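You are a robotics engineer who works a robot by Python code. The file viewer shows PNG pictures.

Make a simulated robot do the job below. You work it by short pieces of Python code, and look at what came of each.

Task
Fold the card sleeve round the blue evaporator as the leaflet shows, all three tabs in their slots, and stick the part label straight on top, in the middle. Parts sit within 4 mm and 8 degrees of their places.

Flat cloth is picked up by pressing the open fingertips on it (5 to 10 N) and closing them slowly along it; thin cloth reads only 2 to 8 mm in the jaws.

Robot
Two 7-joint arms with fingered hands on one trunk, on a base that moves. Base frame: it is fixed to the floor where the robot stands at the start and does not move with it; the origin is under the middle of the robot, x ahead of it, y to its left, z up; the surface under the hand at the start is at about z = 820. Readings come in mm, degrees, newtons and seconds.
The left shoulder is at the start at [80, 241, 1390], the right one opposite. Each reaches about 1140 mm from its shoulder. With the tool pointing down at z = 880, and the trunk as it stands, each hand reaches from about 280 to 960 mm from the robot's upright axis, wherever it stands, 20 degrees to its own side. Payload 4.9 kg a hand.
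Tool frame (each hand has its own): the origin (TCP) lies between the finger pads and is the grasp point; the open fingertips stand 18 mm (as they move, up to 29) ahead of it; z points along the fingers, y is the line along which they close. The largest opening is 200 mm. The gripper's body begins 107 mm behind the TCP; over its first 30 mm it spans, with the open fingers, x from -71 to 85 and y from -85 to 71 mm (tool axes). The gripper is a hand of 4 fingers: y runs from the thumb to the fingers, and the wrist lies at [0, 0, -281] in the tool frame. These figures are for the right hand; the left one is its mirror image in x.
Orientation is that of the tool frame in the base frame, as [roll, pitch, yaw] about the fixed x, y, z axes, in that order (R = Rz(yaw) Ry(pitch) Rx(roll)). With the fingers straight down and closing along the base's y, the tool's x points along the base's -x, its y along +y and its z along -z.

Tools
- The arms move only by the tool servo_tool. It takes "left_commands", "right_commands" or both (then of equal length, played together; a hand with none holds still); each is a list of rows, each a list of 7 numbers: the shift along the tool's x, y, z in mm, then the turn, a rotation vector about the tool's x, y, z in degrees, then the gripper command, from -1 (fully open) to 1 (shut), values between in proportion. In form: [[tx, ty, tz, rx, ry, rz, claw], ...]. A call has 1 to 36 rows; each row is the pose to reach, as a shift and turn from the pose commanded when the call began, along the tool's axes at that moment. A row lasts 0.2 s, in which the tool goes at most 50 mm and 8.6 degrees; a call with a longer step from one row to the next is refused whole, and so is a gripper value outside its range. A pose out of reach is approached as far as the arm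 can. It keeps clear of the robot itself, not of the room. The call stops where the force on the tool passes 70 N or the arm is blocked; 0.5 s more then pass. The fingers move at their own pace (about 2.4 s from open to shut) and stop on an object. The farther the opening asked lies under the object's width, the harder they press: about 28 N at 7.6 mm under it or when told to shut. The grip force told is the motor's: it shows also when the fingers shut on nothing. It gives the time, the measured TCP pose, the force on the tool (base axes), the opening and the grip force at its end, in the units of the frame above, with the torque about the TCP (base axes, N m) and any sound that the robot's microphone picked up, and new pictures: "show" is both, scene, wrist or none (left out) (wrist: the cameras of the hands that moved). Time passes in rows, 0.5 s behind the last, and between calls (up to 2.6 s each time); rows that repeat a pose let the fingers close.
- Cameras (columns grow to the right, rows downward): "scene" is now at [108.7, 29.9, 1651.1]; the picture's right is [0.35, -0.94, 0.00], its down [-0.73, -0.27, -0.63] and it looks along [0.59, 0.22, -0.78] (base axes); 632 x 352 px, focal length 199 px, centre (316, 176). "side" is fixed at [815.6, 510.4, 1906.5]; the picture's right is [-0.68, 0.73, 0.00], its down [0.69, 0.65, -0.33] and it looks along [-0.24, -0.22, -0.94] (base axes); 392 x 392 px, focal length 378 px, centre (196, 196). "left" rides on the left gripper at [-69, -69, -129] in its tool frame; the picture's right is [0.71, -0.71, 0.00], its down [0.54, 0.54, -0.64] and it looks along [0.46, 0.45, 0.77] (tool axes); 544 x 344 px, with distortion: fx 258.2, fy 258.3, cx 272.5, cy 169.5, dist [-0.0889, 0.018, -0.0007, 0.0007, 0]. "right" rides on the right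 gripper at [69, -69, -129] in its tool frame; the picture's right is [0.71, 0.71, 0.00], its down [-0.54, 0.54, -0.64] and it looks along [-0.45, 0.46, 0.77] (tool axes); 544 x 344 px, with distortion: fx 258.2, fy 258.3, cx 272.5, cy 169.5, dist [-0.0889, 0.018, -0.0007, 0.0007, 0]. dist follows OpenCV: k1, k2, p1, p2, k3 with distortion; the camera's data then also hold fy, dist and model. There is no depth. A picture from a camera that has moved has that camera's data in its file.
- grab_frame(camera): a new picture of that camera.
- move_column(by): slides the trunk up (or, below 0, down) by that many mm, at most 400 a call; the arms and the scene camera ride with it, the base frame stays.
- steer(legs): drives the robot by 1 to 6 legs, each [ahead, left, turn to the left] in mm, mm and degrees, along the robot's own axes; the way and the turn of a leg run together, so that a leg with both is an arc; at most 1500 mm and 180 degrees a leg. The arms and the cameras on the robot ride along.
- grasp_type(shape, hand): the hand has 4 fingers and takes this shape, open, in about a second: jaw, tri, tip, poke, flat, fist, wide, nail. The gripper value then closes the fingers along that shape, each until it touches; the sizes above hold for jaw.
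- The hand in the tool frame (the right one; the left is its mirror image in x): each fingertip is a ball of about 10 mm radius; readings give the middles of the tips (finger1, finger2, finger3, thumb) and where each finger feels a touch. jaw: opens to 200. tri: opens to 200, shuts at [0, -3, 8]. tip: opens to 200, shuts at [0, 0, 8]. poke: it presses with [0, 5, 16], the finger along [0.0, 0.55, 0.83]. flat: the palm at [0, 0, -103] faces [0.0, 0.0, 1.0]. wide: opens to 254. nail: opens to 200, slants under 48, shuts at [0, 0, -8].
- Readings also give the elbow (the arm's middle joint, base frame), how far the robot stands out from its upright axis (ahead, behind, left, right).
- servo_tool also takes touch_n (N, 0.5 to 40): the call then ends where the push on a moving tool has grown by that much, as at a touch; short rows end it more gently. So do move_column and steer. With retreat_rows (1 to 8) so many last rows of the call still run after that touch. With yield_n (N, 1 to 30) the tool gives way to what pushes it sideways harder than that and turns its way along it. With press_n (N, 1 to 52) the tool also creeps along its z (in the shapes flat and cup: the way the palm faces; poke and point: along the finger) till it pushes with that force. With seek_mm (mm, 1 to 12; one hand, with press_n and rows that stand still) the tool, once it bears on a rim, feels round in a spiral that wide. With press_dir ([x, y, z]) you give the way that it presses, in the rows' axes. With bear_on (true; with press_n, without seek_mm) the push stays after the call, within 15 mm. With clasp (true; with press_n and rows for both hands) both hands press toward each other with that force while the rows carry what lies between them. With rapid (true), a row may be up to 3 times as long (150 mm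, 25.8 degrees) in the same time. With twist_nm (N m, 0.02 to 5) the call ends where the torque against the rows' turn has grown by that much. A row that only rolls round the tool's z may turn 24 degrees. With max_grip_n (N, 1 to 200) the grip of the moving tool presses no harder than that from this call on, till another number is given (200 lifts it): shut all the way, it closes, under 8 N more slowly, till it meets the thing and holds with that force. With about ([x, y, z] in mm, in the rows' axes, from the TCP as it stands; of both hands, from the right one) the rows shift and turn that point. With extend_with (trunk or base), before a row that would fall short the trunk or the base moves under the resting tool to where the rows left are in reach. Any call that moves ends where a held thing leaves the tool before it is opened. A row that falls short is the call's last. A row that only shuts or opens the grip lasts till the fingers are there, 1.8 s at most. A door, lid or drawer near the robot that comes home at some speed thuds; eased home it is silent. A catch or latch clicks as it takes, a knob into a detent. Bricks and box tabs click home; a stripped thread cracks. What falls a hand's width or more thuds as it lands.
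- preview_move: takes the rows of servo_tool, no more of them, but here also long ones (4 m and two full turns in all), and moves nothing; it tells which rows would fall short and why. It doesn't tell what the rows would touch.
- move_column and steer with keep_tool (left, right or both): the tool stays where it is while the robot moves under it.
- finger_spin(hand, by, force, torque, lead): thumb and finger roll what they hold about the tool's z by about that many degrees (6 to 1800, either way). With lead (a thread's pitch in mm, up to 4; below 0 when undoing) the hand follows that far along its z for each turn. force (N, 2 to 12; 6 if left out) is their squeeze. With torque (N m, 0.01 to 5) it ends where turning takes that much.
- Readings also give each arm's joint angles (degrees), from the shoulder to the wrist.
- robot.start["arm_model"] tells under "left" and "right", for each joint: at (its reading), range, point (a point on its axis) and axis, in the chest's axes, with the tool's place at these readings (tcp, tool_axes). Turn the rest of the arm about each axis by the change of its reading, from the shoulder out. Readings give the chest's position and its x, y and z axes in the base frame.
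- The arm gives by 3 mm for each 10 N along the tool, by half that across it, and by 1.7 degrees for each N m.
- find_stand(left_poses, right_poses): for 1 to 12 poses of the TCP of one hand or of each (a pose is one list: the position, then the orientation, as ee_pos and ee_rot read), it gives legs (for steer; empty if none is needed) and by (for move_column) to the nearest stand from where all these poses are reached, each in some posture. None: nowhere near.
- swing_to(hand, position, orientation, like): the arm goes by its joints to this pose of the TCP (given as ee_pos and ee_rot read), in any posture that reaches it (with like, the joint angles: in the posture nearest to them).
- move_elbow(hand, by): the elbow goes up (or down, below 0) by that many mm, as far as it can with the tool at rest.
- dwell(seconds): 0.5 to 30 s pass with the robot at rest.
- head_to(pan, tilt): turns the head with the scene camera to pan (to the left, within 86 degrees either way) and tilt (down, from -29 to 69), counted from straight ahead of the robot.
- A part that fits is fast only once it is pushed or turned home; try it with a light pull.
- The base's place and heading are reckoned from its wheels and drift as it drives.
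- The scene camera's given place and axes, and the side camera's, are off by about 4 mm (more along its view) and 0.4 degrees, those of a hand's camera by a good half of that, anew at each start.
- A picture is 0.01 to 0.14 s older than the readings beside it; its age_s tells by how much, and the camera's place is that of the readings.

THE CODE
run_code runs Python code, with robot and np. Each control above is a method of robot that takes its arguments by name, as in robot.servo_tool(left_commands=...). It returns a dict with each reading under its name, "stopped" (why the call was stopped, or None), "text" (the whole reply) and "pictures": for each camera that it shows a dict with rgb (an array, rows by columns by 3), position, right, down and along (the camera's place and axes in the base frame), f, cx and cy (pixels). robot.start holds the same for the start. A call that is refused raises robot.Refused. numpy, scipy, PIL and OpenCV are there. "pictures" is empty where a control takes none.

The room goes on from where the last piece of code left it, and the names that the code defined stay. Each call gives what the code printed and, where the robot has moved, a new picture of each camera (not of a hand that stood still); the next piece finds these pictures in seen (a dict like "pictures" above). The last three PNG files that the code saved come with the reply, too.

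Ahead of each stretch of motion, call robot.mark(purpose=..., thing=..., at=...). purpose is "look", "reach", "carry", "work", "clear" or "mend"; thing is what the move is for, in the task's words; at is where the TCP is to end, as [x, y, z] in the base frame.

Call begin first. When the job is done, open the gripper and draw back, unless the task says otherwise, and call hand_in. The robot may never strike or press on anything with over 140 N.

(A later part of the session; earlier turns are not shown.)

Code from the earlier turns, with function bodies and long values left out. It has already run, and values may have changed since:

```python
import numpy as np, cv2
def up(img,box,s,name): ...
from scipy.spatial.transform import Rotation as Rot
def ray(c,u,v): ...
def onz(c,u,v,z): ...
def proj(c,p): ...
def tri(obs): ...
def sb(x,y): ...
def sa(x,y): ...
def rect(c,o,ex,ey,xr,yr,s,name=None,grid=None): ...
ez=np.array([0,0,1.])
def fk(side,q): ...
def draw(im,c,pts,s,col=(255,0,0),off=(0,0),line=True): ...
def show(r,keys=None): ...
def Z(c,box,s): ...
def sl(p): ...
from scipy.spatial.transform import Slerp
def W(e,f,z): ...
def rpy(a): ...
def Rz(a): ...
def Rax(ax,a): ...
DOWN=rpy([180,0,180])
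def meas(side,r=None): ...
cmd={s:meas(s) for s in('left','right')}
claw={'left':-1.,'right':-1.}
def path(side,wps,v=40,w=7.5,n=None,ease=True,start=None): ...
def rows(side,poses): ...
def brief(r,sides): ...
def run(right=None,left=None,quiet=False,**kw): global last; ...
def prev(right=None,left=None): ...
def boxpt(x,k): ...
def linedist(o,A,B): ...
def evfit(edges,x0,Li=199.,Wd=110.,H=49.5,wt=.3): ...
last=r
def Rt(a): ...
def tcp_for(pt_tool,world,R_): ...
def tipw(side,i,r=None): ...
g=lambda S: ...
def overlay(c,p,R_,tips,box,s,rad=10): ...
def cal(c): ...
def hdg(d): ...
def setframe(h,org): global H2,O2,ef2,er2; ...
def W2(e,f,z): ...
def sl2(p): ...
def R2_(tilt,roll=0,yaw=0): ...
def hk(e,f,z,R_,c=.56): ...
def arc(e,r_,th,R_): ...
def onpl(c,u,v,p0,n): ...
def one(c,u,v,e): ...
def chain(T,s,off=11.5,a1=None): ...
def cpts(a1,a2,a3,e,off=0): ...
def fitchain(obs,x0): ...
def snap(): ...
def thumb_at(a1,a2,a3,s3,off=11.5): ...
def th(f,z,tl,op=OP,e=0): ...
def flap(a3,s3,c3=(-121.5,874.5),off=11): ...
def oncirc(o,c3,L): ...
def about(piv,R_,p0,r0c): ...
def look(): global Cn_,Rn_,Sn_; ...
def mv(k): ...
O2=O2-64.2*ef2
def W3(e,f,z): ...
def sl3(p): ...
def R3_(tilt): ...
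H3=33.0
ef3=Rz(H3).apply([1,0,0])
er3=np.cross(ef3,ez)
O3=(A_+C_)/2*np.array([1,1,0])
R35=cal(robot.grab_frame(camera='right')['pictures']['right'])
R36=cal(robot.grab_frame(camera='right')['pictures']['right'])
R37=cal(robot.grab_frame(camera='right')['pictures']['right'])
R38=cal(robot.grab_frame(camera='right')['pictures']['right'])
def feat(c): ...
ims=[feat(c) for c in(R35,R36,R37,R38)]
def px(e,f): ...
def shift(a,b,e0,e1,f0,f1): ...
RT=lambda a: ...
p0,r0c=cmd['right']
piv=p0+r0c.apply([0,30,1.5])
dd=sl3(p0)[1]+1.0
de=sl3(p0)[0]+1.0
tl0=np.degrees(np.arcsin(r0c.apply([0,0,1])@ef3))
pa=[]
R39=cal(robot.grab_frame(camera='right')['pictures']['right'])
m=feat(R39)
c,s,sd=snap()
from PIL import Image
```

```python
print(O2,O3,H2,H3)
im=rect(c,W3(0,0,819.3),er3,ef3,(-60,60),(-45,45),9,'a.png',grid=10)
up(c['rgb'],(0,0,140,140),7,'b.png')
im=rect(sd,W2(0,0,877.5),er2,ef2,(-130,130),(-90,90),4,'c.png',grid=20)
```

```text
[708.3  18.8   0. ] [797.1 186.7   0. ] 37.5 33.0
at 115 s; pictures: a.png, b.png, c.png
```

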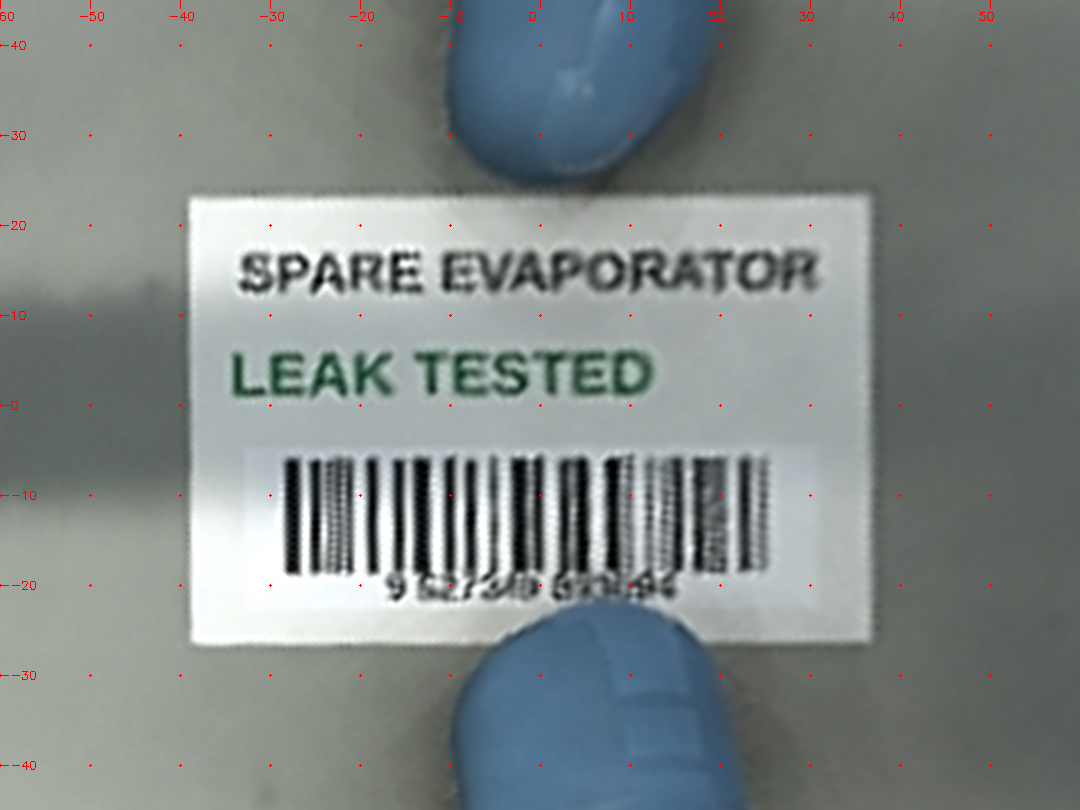

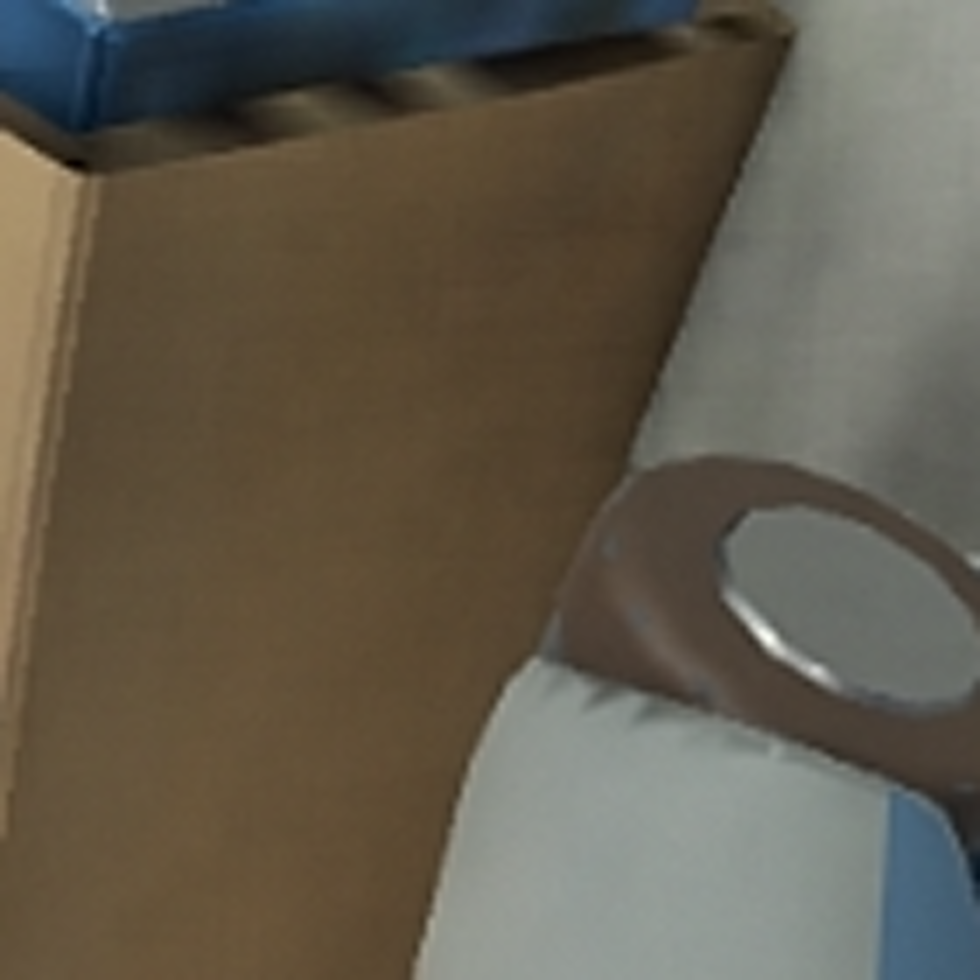

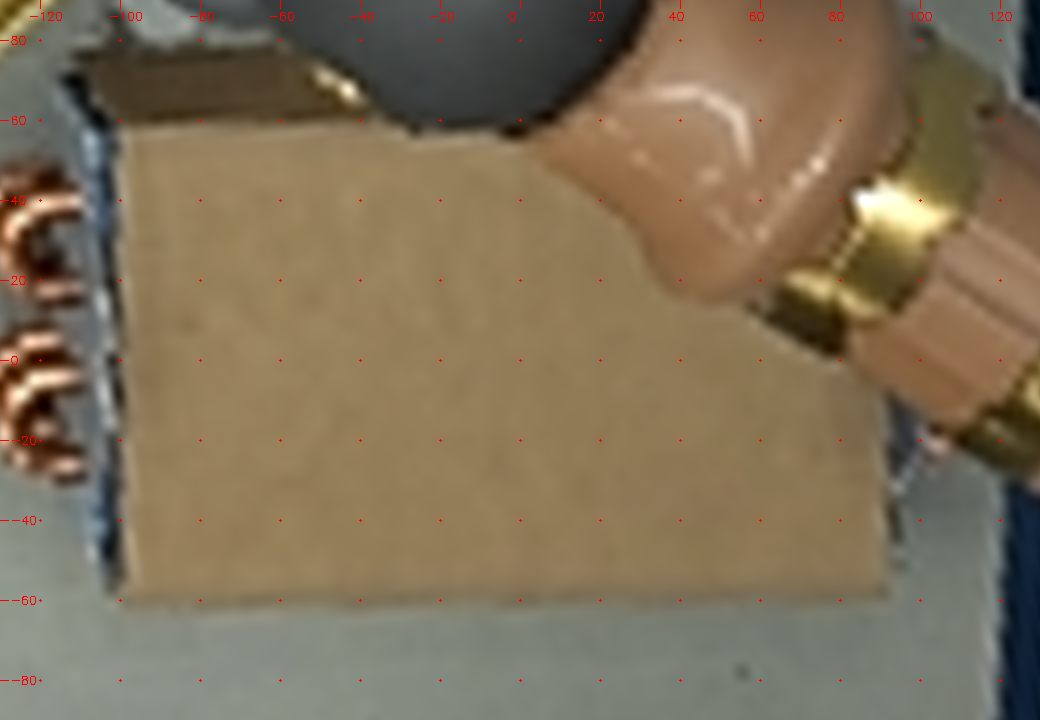

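```python
for nm,(u,v,z) in {'top BL':(88/7-.5,176/7-.5,877.5),'bot BL':(793/7-.5,36/7-.5,819.3),'top back edge':(10/7-.5,835/7-.5,877.5),'bot back edge':(632/7-.5,468/7-.5,819.3),'bot back edge2':(700/7-.5,278/7-.5,819.3)}.items():
    print(nm, sl2(onz(c,u,v,z)))
print('tcp',sl2(meas('right')[0]), 'label', sl2(W3(-1,-1.5,819.3)))
im=rect(c,W2(0,0,819.3),er2,ef2,(-140,20),(40,220),5,'a.png',grid=10)
```

```text
top BL [-97.9  61.4 877.5]
bot BL [-95.1  61.8 819.3]
top back edge [-60.8  62.2 877.5]
bot back edge [-59.3  62.4 819.3]
bot back edge2 [-76.2  62.1 819.3]
tcp [-80.3 173.1 821. ] label [-80.2 171.2 819.3]
at 115 s; pictures: a.png
```

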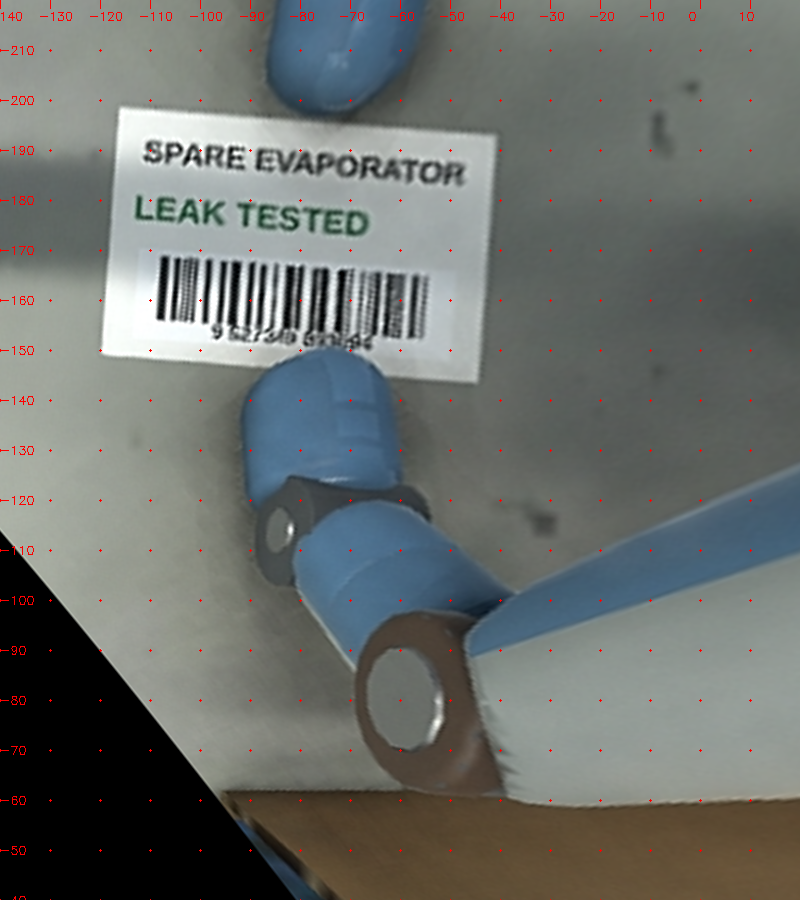

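```python
im=rect(sd,W2(0,0,819.3),er2,ef2,(-160,20),(40,220),5,'a.png',grid=10)
img=cv2.resize(c['rgb'],None,fx=3,fy=3,interpolation=cv2.INTER_CUBIC)
p,R_=meas('right')
for i in (1,3):
    t=p+R_.apply(last['right_fingertips'][i])
    d=t-c['position'];d/=np.linalg.norm(d);a=np.cross(d,[0,0,1]);a/=np.linalg.norm(a);b=np.cross(d,a)
    ring=np.array([t+10*(np.cos(x)*a+np.sin(x)*b) for x in np.linspace(0,2*np.pi,40)])
    uv=(proj(c,ring)+.5)*3-.5
    cv2.polylines(img,[uv.round().astype(np.int32)],True,(255,0,0),1)
Image.fromarray(img[200:750,500:1200]).resize((1400,1100)).save('b.png')
```

```text
at 115 s; pictures: a.png, b.png
```

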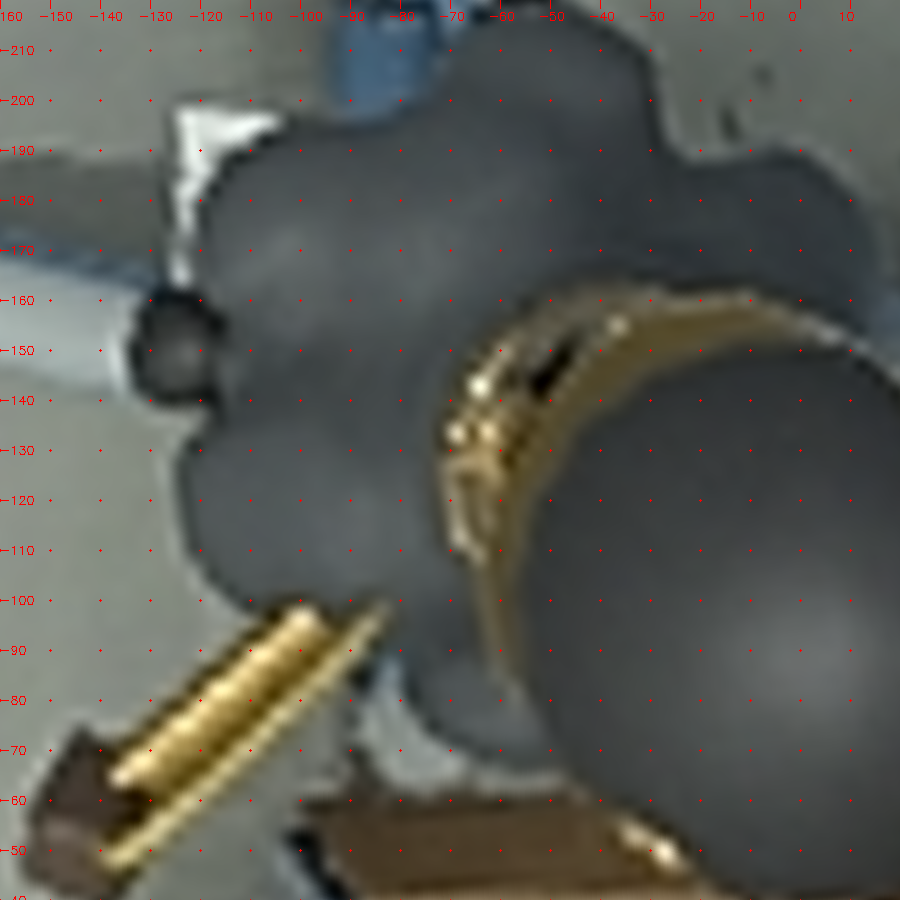

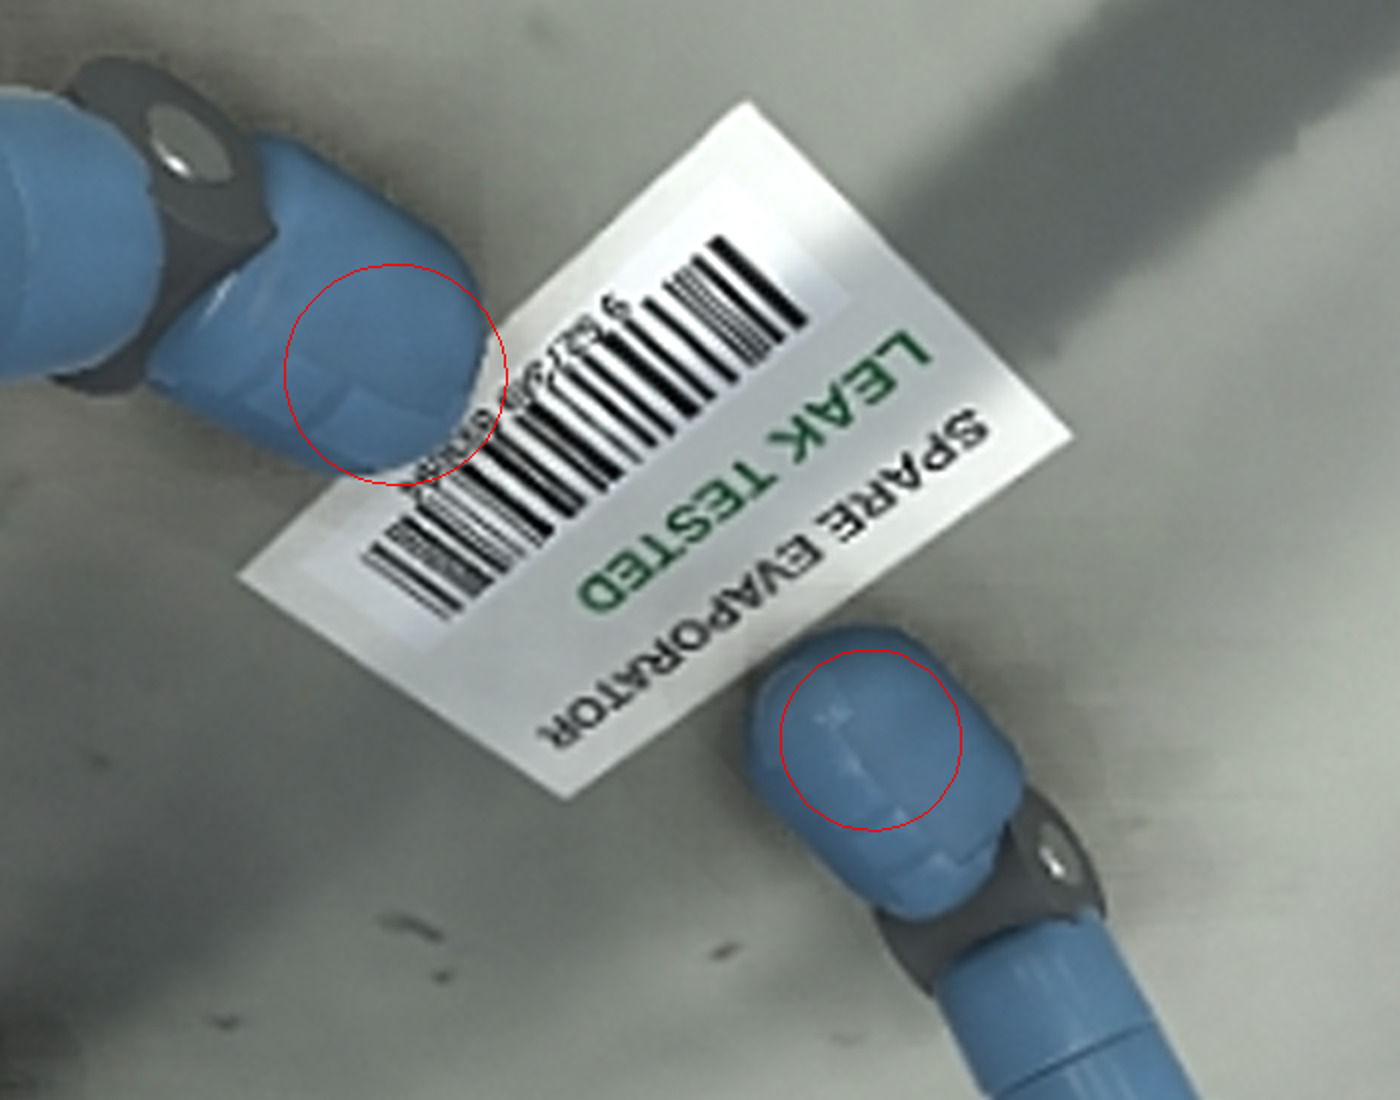

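```python
p0=cmd['right'][0]-2.0*ez; r0=cmd['right'][1]; cmd['right']=(p0,r0)
robot.mark(purpose='mend',thing='part label',at=[float(x) for x in p0+26*ez])
P=[(p0+dz*ez,r0,.64) for dz in (0.1,0.2,0.3,0.5,2,5,10,17,26)]
r=run(right=P,max_grip_n=5,show='wrist')
R40=cal(r['pictures']['right'])
held=(r['stopped'] is None) and r['right_opening']>39.2
print('held',held)
if held:
    tgt=W2(1,2.5,885)
    robot.mark(purpose='carry',thing='part label',at=[float(x) for x in tgt])
    Rm=Slerp([0,1],Rot.concatenate([r0,R2_(0)]))
    P=path('right',[(W2(-55,158,875),Rm(.25),None),(W2(-12,110,897),Rm(.7),None),(W2(1,50,897),R2_(0),None),(tgt,R2_(0),None)],v=26)
    r=run(right=P,show='wrist')
    R41=cal(r['pictures']['right'])
    print(sl2(meas('right')[0]))
Image.fromarray(R40['rgb']).resize((1088,688),Image.LANCZOS).save('r.png')
```

```text
t 116.4 stopped: stopped in row 7 (right hand): the held thing left the tool; the commanded pose is now the measured one
right pos [796.6 186.8 824.1] sl [-68.8 268.9 824.1] rot [-179.9, 0.2, 123.2] F(r,f,z) [ 1.  -0.1  6.1] M [-0.04, -0.02, 0.0] open 40.0 grip 4.9
   tips [[133.8, 0.3, -3.8], [-0.2, 25.4, -10.6], [-133.3, 0.1, -1.7], [0.4, -29.1, -10.0]] q [50.8, 64.6, -106.8, 105.0, 60.8, -81.8, 61.3] elbow [790.2, -221.2, 1184.7]
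   | right_touch: [[134.2, -0.4, 3.9], -, [-132.9, -0.1, 5.3], -]
   | right joints allow a turn about the tool's z of: [150.0, -240.0]
   | stopped in row 7 (right hand): the held thing left the tool; the commanded pose is now the measured one
held False
at 116 s; pictures: scene, right, side, r.png
```

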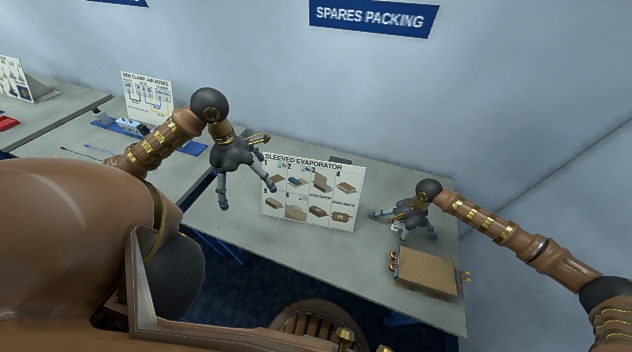

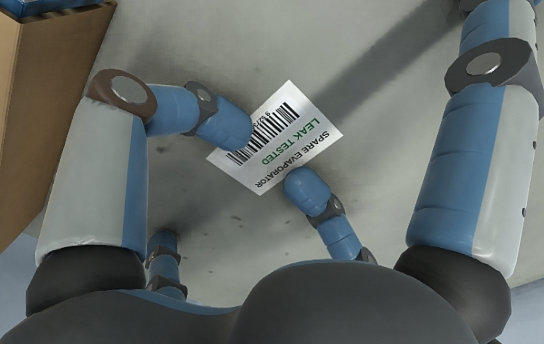

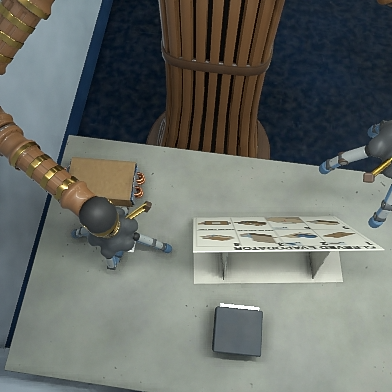

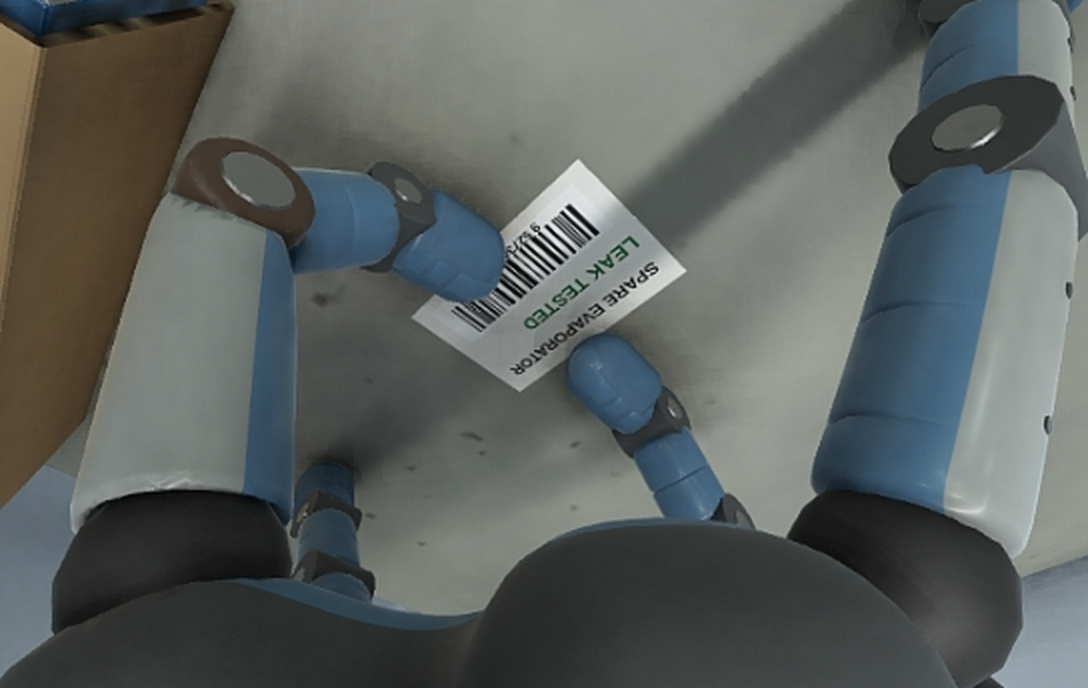

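```python
R40b=snap()[0]
a=rect(c,W3(0,0,819.3),er3,ef3,(-60,100),(-70,50),7,'a.png',grid=10)
b=rect(R40b,W3(0,0,819.3),er3,ef3,(-60,100),(-70,50),7,'b.png',grid=10)
```

```text
at 116 s; pictures: a.png, b.png
```

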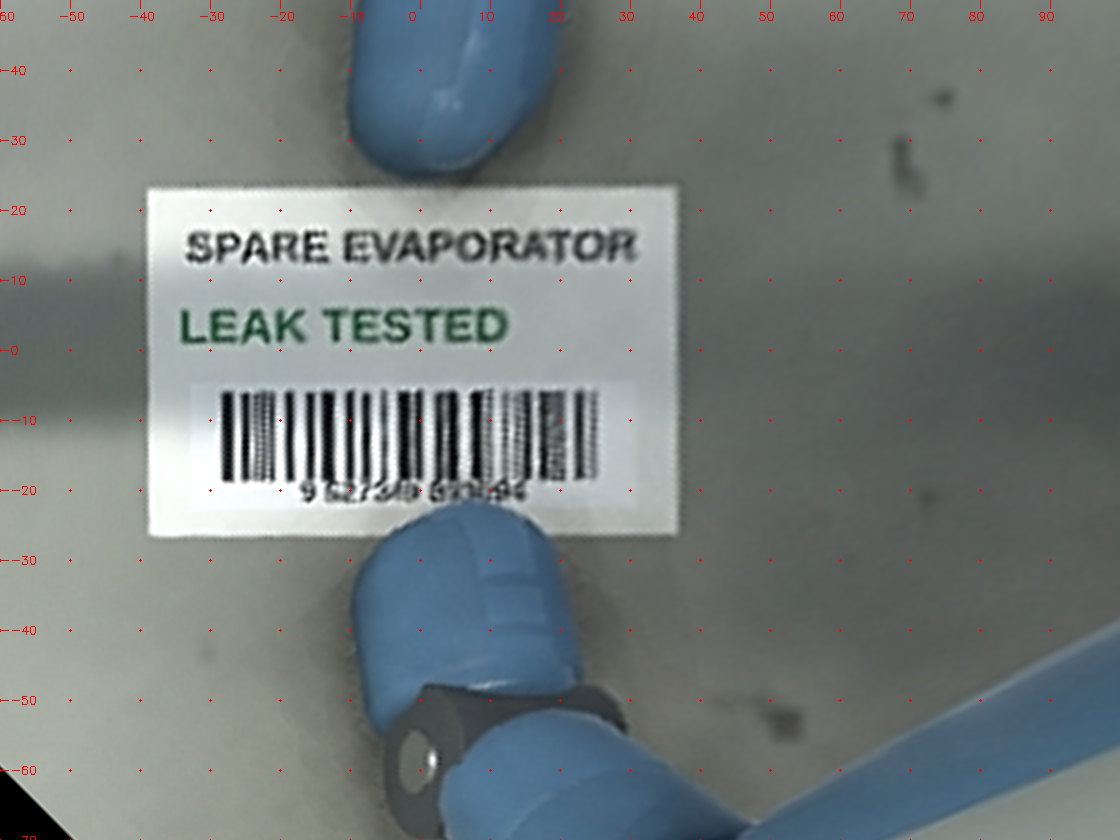

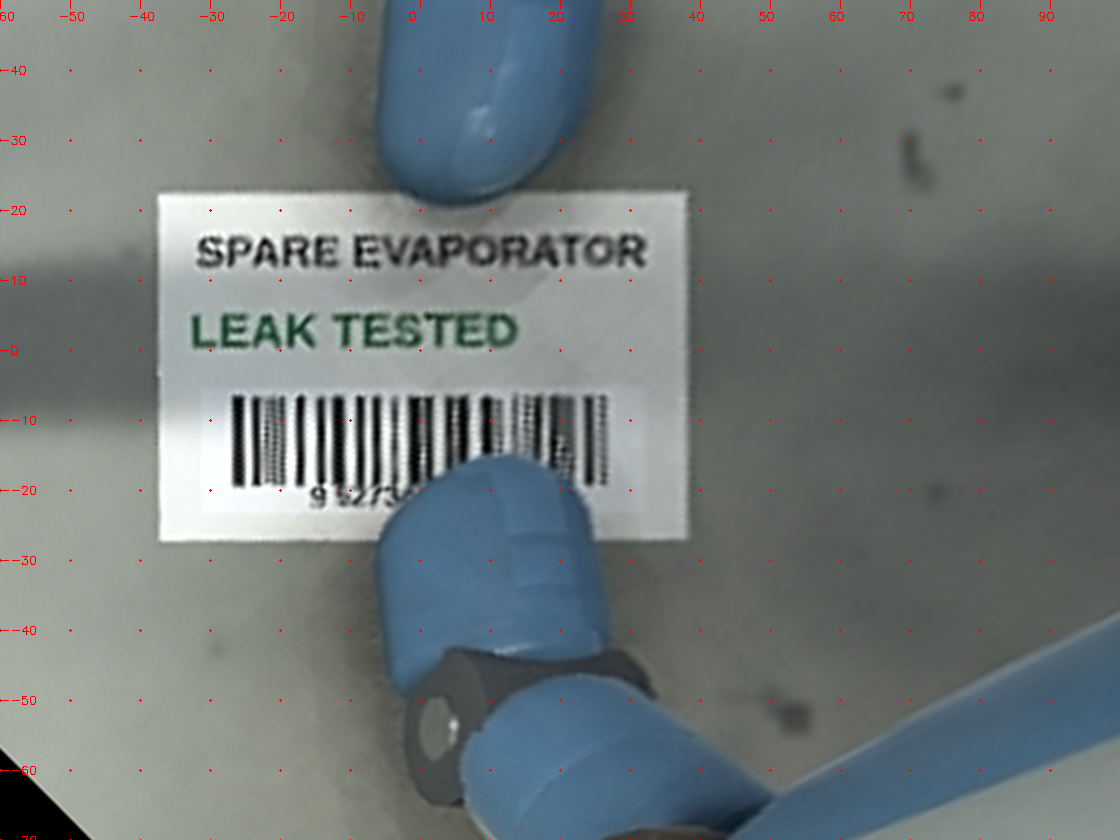

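```python
A=feat(c);B=feat(R40b)
print('label L',shift(A,B,-42,-14,-22,26))
print('label R',shift(A,B,24,42,-28,20))
print('speck',shift(A,B,62,82,18,42),shift(A,B,46,60,-59,-48),shift(A,B,66,80,-27,-15),shift(A,B,-36,-24,-49,-37))
up(R40b['rgb'],(180,70,380,230),6,'a.png')
up(sd['rgb'],(195,285,285,370),10,'b.png')
```

```text
label L ([1.52, -0.68], 0.98)
label R ([1.44, -0.72], 0.97)
speck ([1.36, 0.88], 0.98) ([1.2, 0.92], 0.97) ([1.16, 0.72], 0.88) ([1.48, 0.68], 0.79)
at 116 s; pictures: a.png, b.png
```

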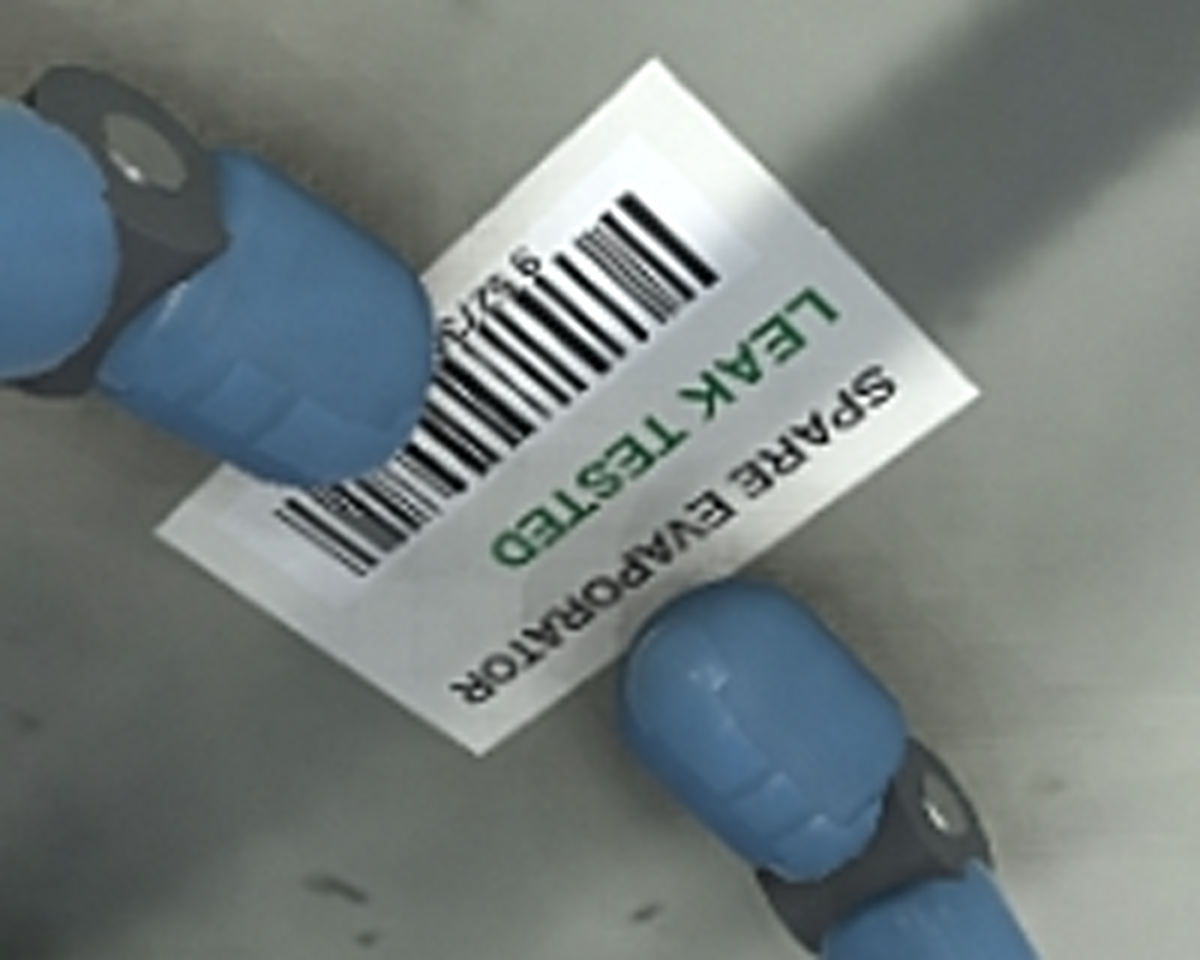

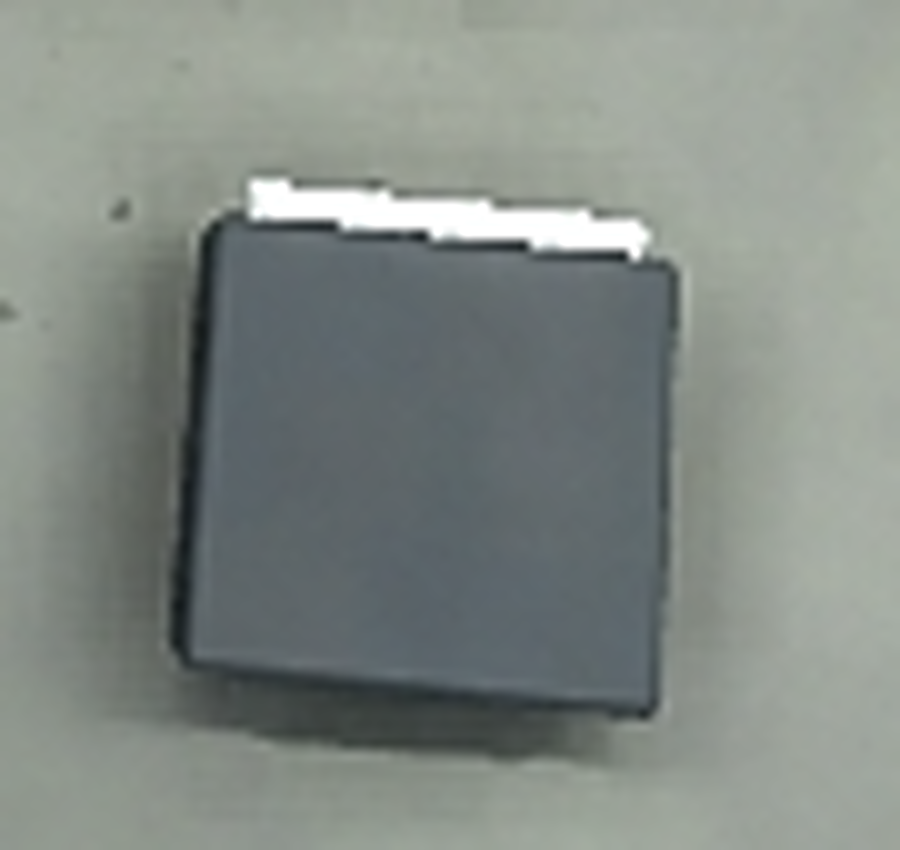

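```python
R40b,C40,S40=snap()
rect(R40b,W2(0,0,819.3),er2,ef2,(-130,200),(-40,520),2,'a.png',grid=20)
rect(S40,W2(0,0,819.3),er2,ef2,(-160,200),(-120,380),2.2,'b.png',grid=20)
rect(C40,W2(0,0,819.3),er2,ef2,(-160,200),(-120,380),2.2,'c.png',grid=20)
print(cmd['right'][0],sl2(cmd['right'][0]),sl3(cmd['right'][0]))
```

```text
[796.6 186.8 824.1] [-79.5 172.3 824.1] [ -0.4  -0.3 824.1]
at 116 s; pictures: a.png, b.png, c.png
```

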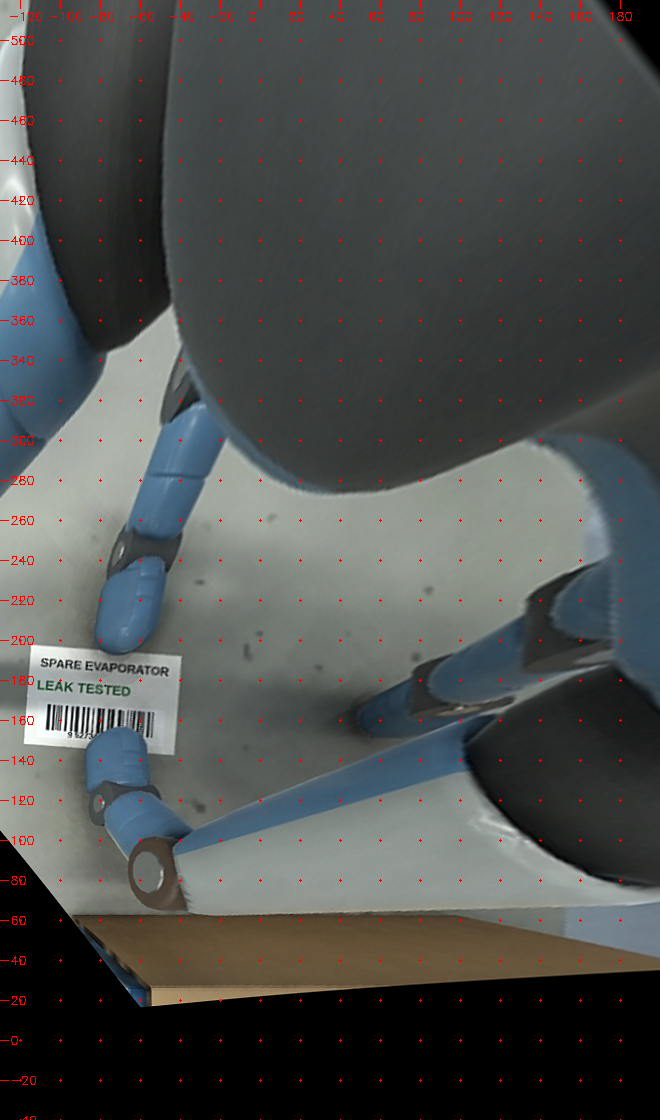

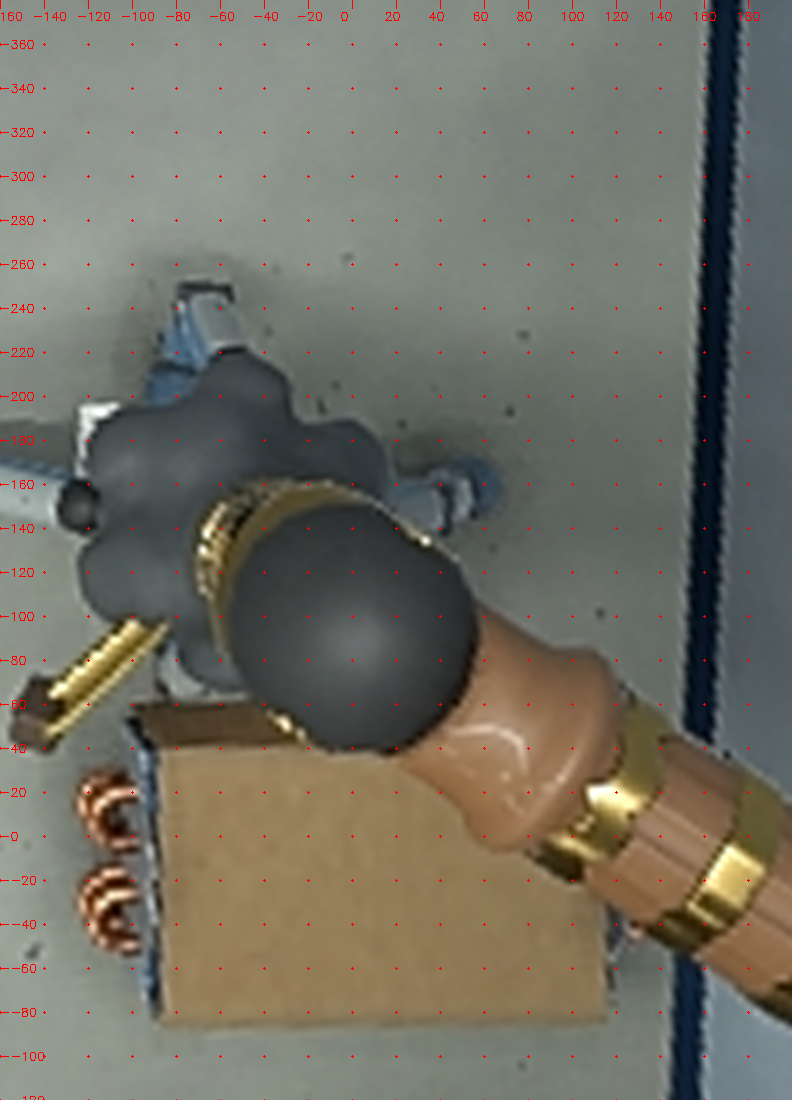

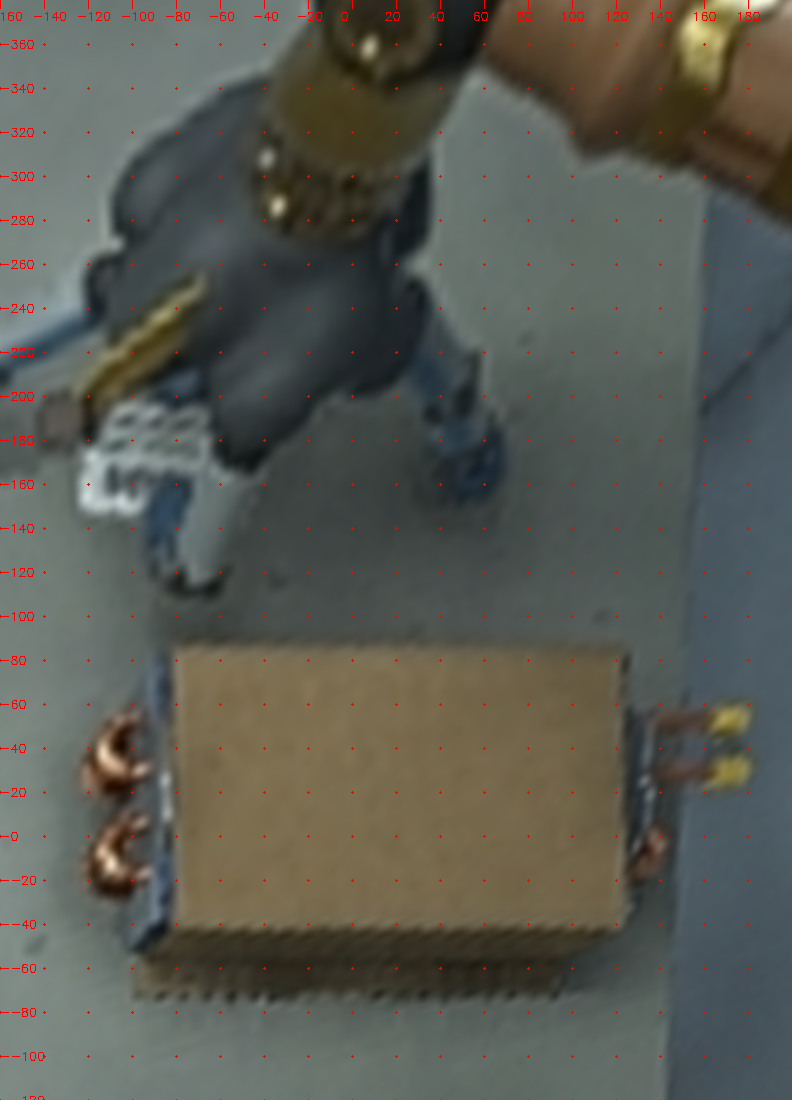

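```python
H4=35.2
ef4=np.array([np.cos(np.radians(H4)),np.sin(np.radians(H4)),0]);er4=np.array([ef4[1],-ef4[0],0])
O4=W2(158,170,0)
def W4(e,f,z): return O4+e*er4+f*ef4+z*ez
def sl4(p): d=np.array(p)-O4;return np.round([d@er4,d@ef4,p[2]],1)
def R4_(roll=0): return Rax(ef4,roll)*Rz(H4-90)*DOWN
p0,r0=cmd['right'];print(sl4(p0))
p1=p0-1.3*ef3;p1[2]=820.2
robot.mark(purpose='mend',thing='part label',at=[float(x) for x in p1])
r=run(right=[(p0,r0,.52),((p0+p1)/2+[0,0,.5],RT(0),.52),(p1,RT(0),.52)],max_grip_n=10,show='wrist')
R41=cal(r['pictures']['right'])
print(sl3(meas('right')[0]))
rect(R41,W3(0,0,819.3),er3,ef3,(-60,100),(-70,50),7,'a.png',grid=10);
```

```text
[-237.4   -7.3  824.1]
t 118.4 stopped: None
right pos [794.9 186.6 819.5] sl [-69.9 267.5 819.5] rot [179.7, -0.5, 123.3] F(r,f,z) [-0.3  0.8  5.2] M [0.01, -0.04, 0.02] open 48.0 grip 0.1
   tips [[146.2, 0.8, -13.0], [0.2, 32.4, -9.1], [-145.9, -0.2, -12.8], [-0.1, -32.8, -9.3]] q [51.4, 64.1, -107.1, 105.1, 60.3, -81.2, 61.0] elbow [789.1, -228.4, 1180.1]
   | right_touch: [-, [-1.7, 30.2, 0.6], -, [-0.9, -33.6, 1.5]]
   | right joints allow a turn about the tool's z of: [150.0, -240.0]
[ -1.1  -1.9 819.5]
at 118 s; pictures: scene, right, side, a.png
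```

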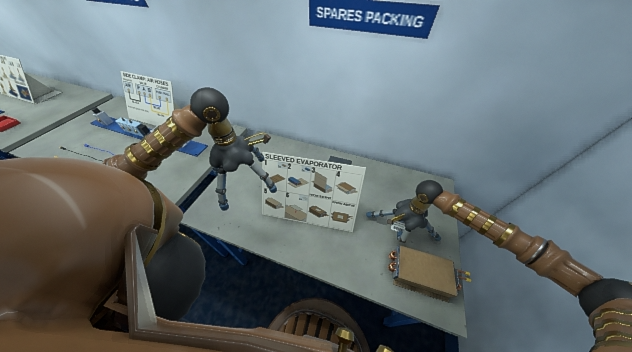

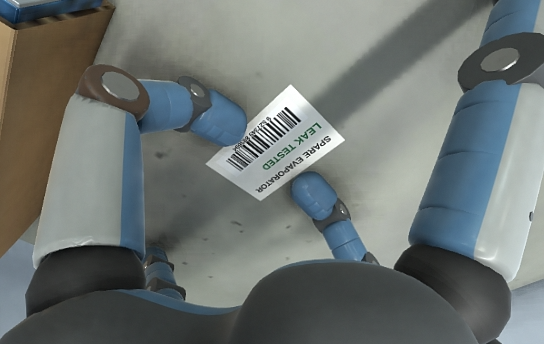

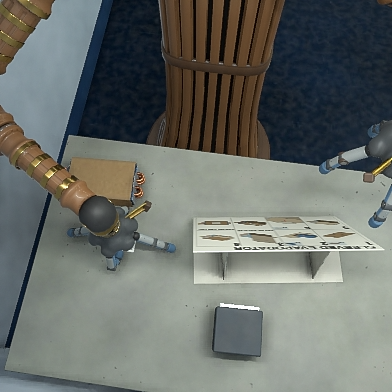

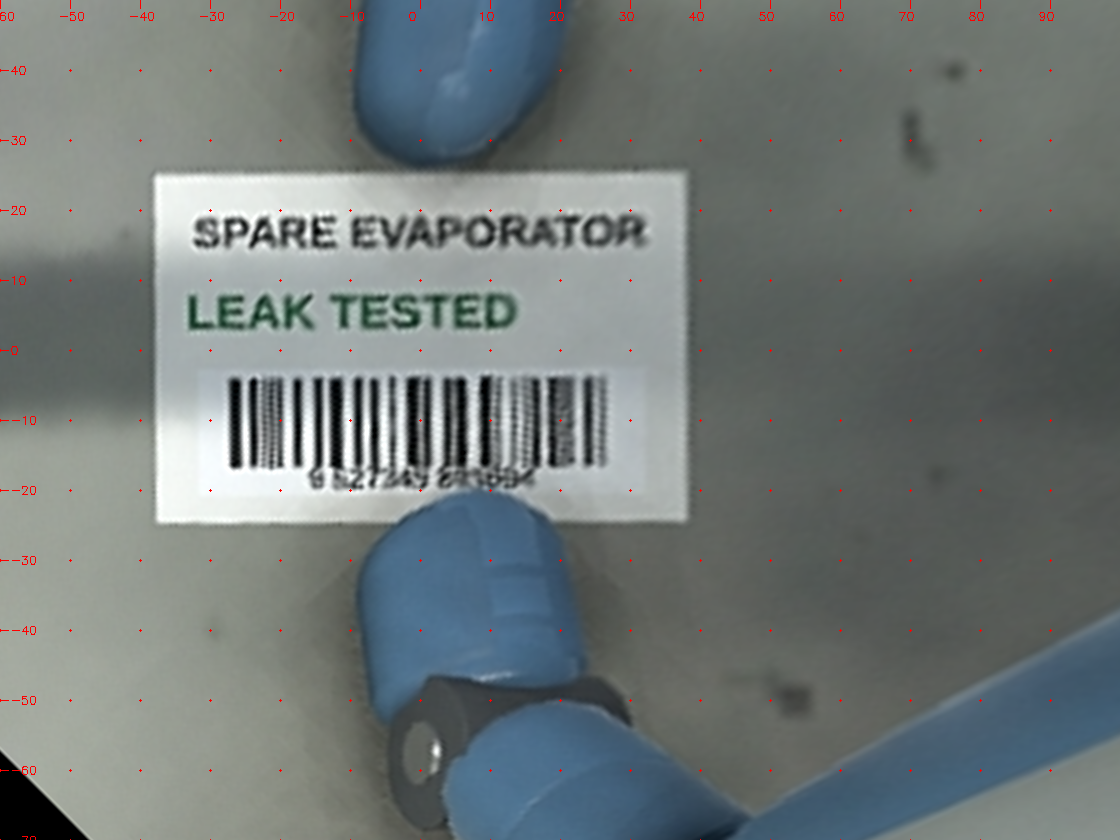

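```python
def toolcam(cam,r=None,side='right'):
    # camera expressed in the tool frame
    p,R_=meas(side,r);d=dict(cam);Ri=R_.inv()
    d['position']=Ri.apply(np.array(cam['position'])-p)
    for k in('right','down','along'): d[k]=Ri.apply(np.array(cam[k]))
    return d
def green(cam,r=None,z=2):
    t=toolcam(cam,r);im=rect(t,[0,0,z],[-1,0,0],[0,1,0],(-100,60),(-40,40),4).astype(int)
    m=(im[...,1]-im[...,0]>22)&(im[...,1]-im[...,2]>8)
    ys,xs=np.nonzero(m)
    return (np.array([xs.mean()/4-100,40-ys.mean()/4]) if len(xs)>50 else None),len(xs)
g0,n0=green(R41);print(g0,n0,toolcam(R41)['position'])
p0,r0=cmd['right'];e0,f0,z0=sl4(p0);print(e0,f0,z0)
robot.mark(purpose='mend',thing='part label',at=[float(x) for x in W4(-35,f0,z0)])
Rm=Slerp([0,1],Rot.concatenate([r0,R4_()]))
P=[(W4(e0+d,f0,z0),Rm(min(1,d/36)),.64) for d in (0.4,0.9,1.6,3,7,14,24,36)]
r=run(right=P,max_grip_n=2.5,press_n=5,show='wrist')
R42=cal(r['pictures']['right']);g1,n1=green(R42);print(g1,n1,sl4(meas('right')[0]))
ok=r['stopped'] is None and g1 is not None and abs(g1[0]-g0[0])<6
print('ok',ok)
if ok:
    p1,r1=cmd['right'];z1=p1[2]
    P=path('right',[(W4(-40,f0,z1),R4_(),None)],v=22)
    r=run(right=P,press_n=5,show='wrist')
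    R43=cal(r['pictures']['right']);print(green(R43),sl4(meas('right')[0]))
    rect(R43,W4(0,0,819.3),er4,ef4,(-100,40),(-70,50),7,'a.png',grid=10)
else:
    rect(R42,W4(0,0,819.3),er4,ef4,(-290,-150),(-70,50),7,'a.png',grid=10)
```

```text
[-8.9  8.3] 1671 [  66.9  -65.7 -132.1]
-237.5 -8.6 820.2
t 120.5 stopped: None
right pos [814.4 158.4 821.1] sl [-36.  262.  821.1] rot [179.8, -0.3, 125.3] F(r,f,z) [-0.4  0.8  6.2] M [-0.14, 0.0, -0.04] open 43.5 grip 2.3
   tips [[137.6, -0.2, -5.7], [0.7, 31.6, -8.3], [-138.5, 0.5, -6.5], [-0.5, -30.8, -7.8]] q [54.9, 65.2, -108.0, 105.5, 60.8, -80.5, 56.1] elbow [784.3, -251.9, 1189.5]
   | right_touch: [[137.4, 0.5, 2.0], [-0.1, 26.6, 0.5], [-139.1, 0.0, 1.4], [-0.2, -26.8, 0.7]]
   | right joints allow a turn about the tool's z of: [160.0, -240.0]
[-9.9  6.9] 1373 [-203.9   -9.1  821.1]
ok True
t 122.8 stopped: None
right pos [909.2  24.1 819.4] sl [126.4 236.9 819.4] rot [-179.8, -0.6, 125.1] F(r,f,z) [-0.8 -0.2  4.3] M [0.15, 0.12, 0.01] open 43.7 grip 1.9
   tips [[135.6, -0.2, -6.2], [0.7, 31.6, -8.3], [-135.4, 0.6, -3.7], [-0.5, -30.8, -7.8]] q [69.3, 68.1, -108.3, 101.1, 65.0, -77.3, 37.4] elbow [753.1, -353.7, 1209.0]
   | right_touch: [[135.6, 0.0, 3.2], [-2.2, 27.3, 0.6], -, [-0.6, -25.9, 1.3]]
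   | right joints allow a turn about the tool's z of: [170.0, -220.0]
(array([-8. ,  8.5]), 1306) [-39.6  -9.  819.4]
at 123 s; pictures: scene, right, side, a.png
```

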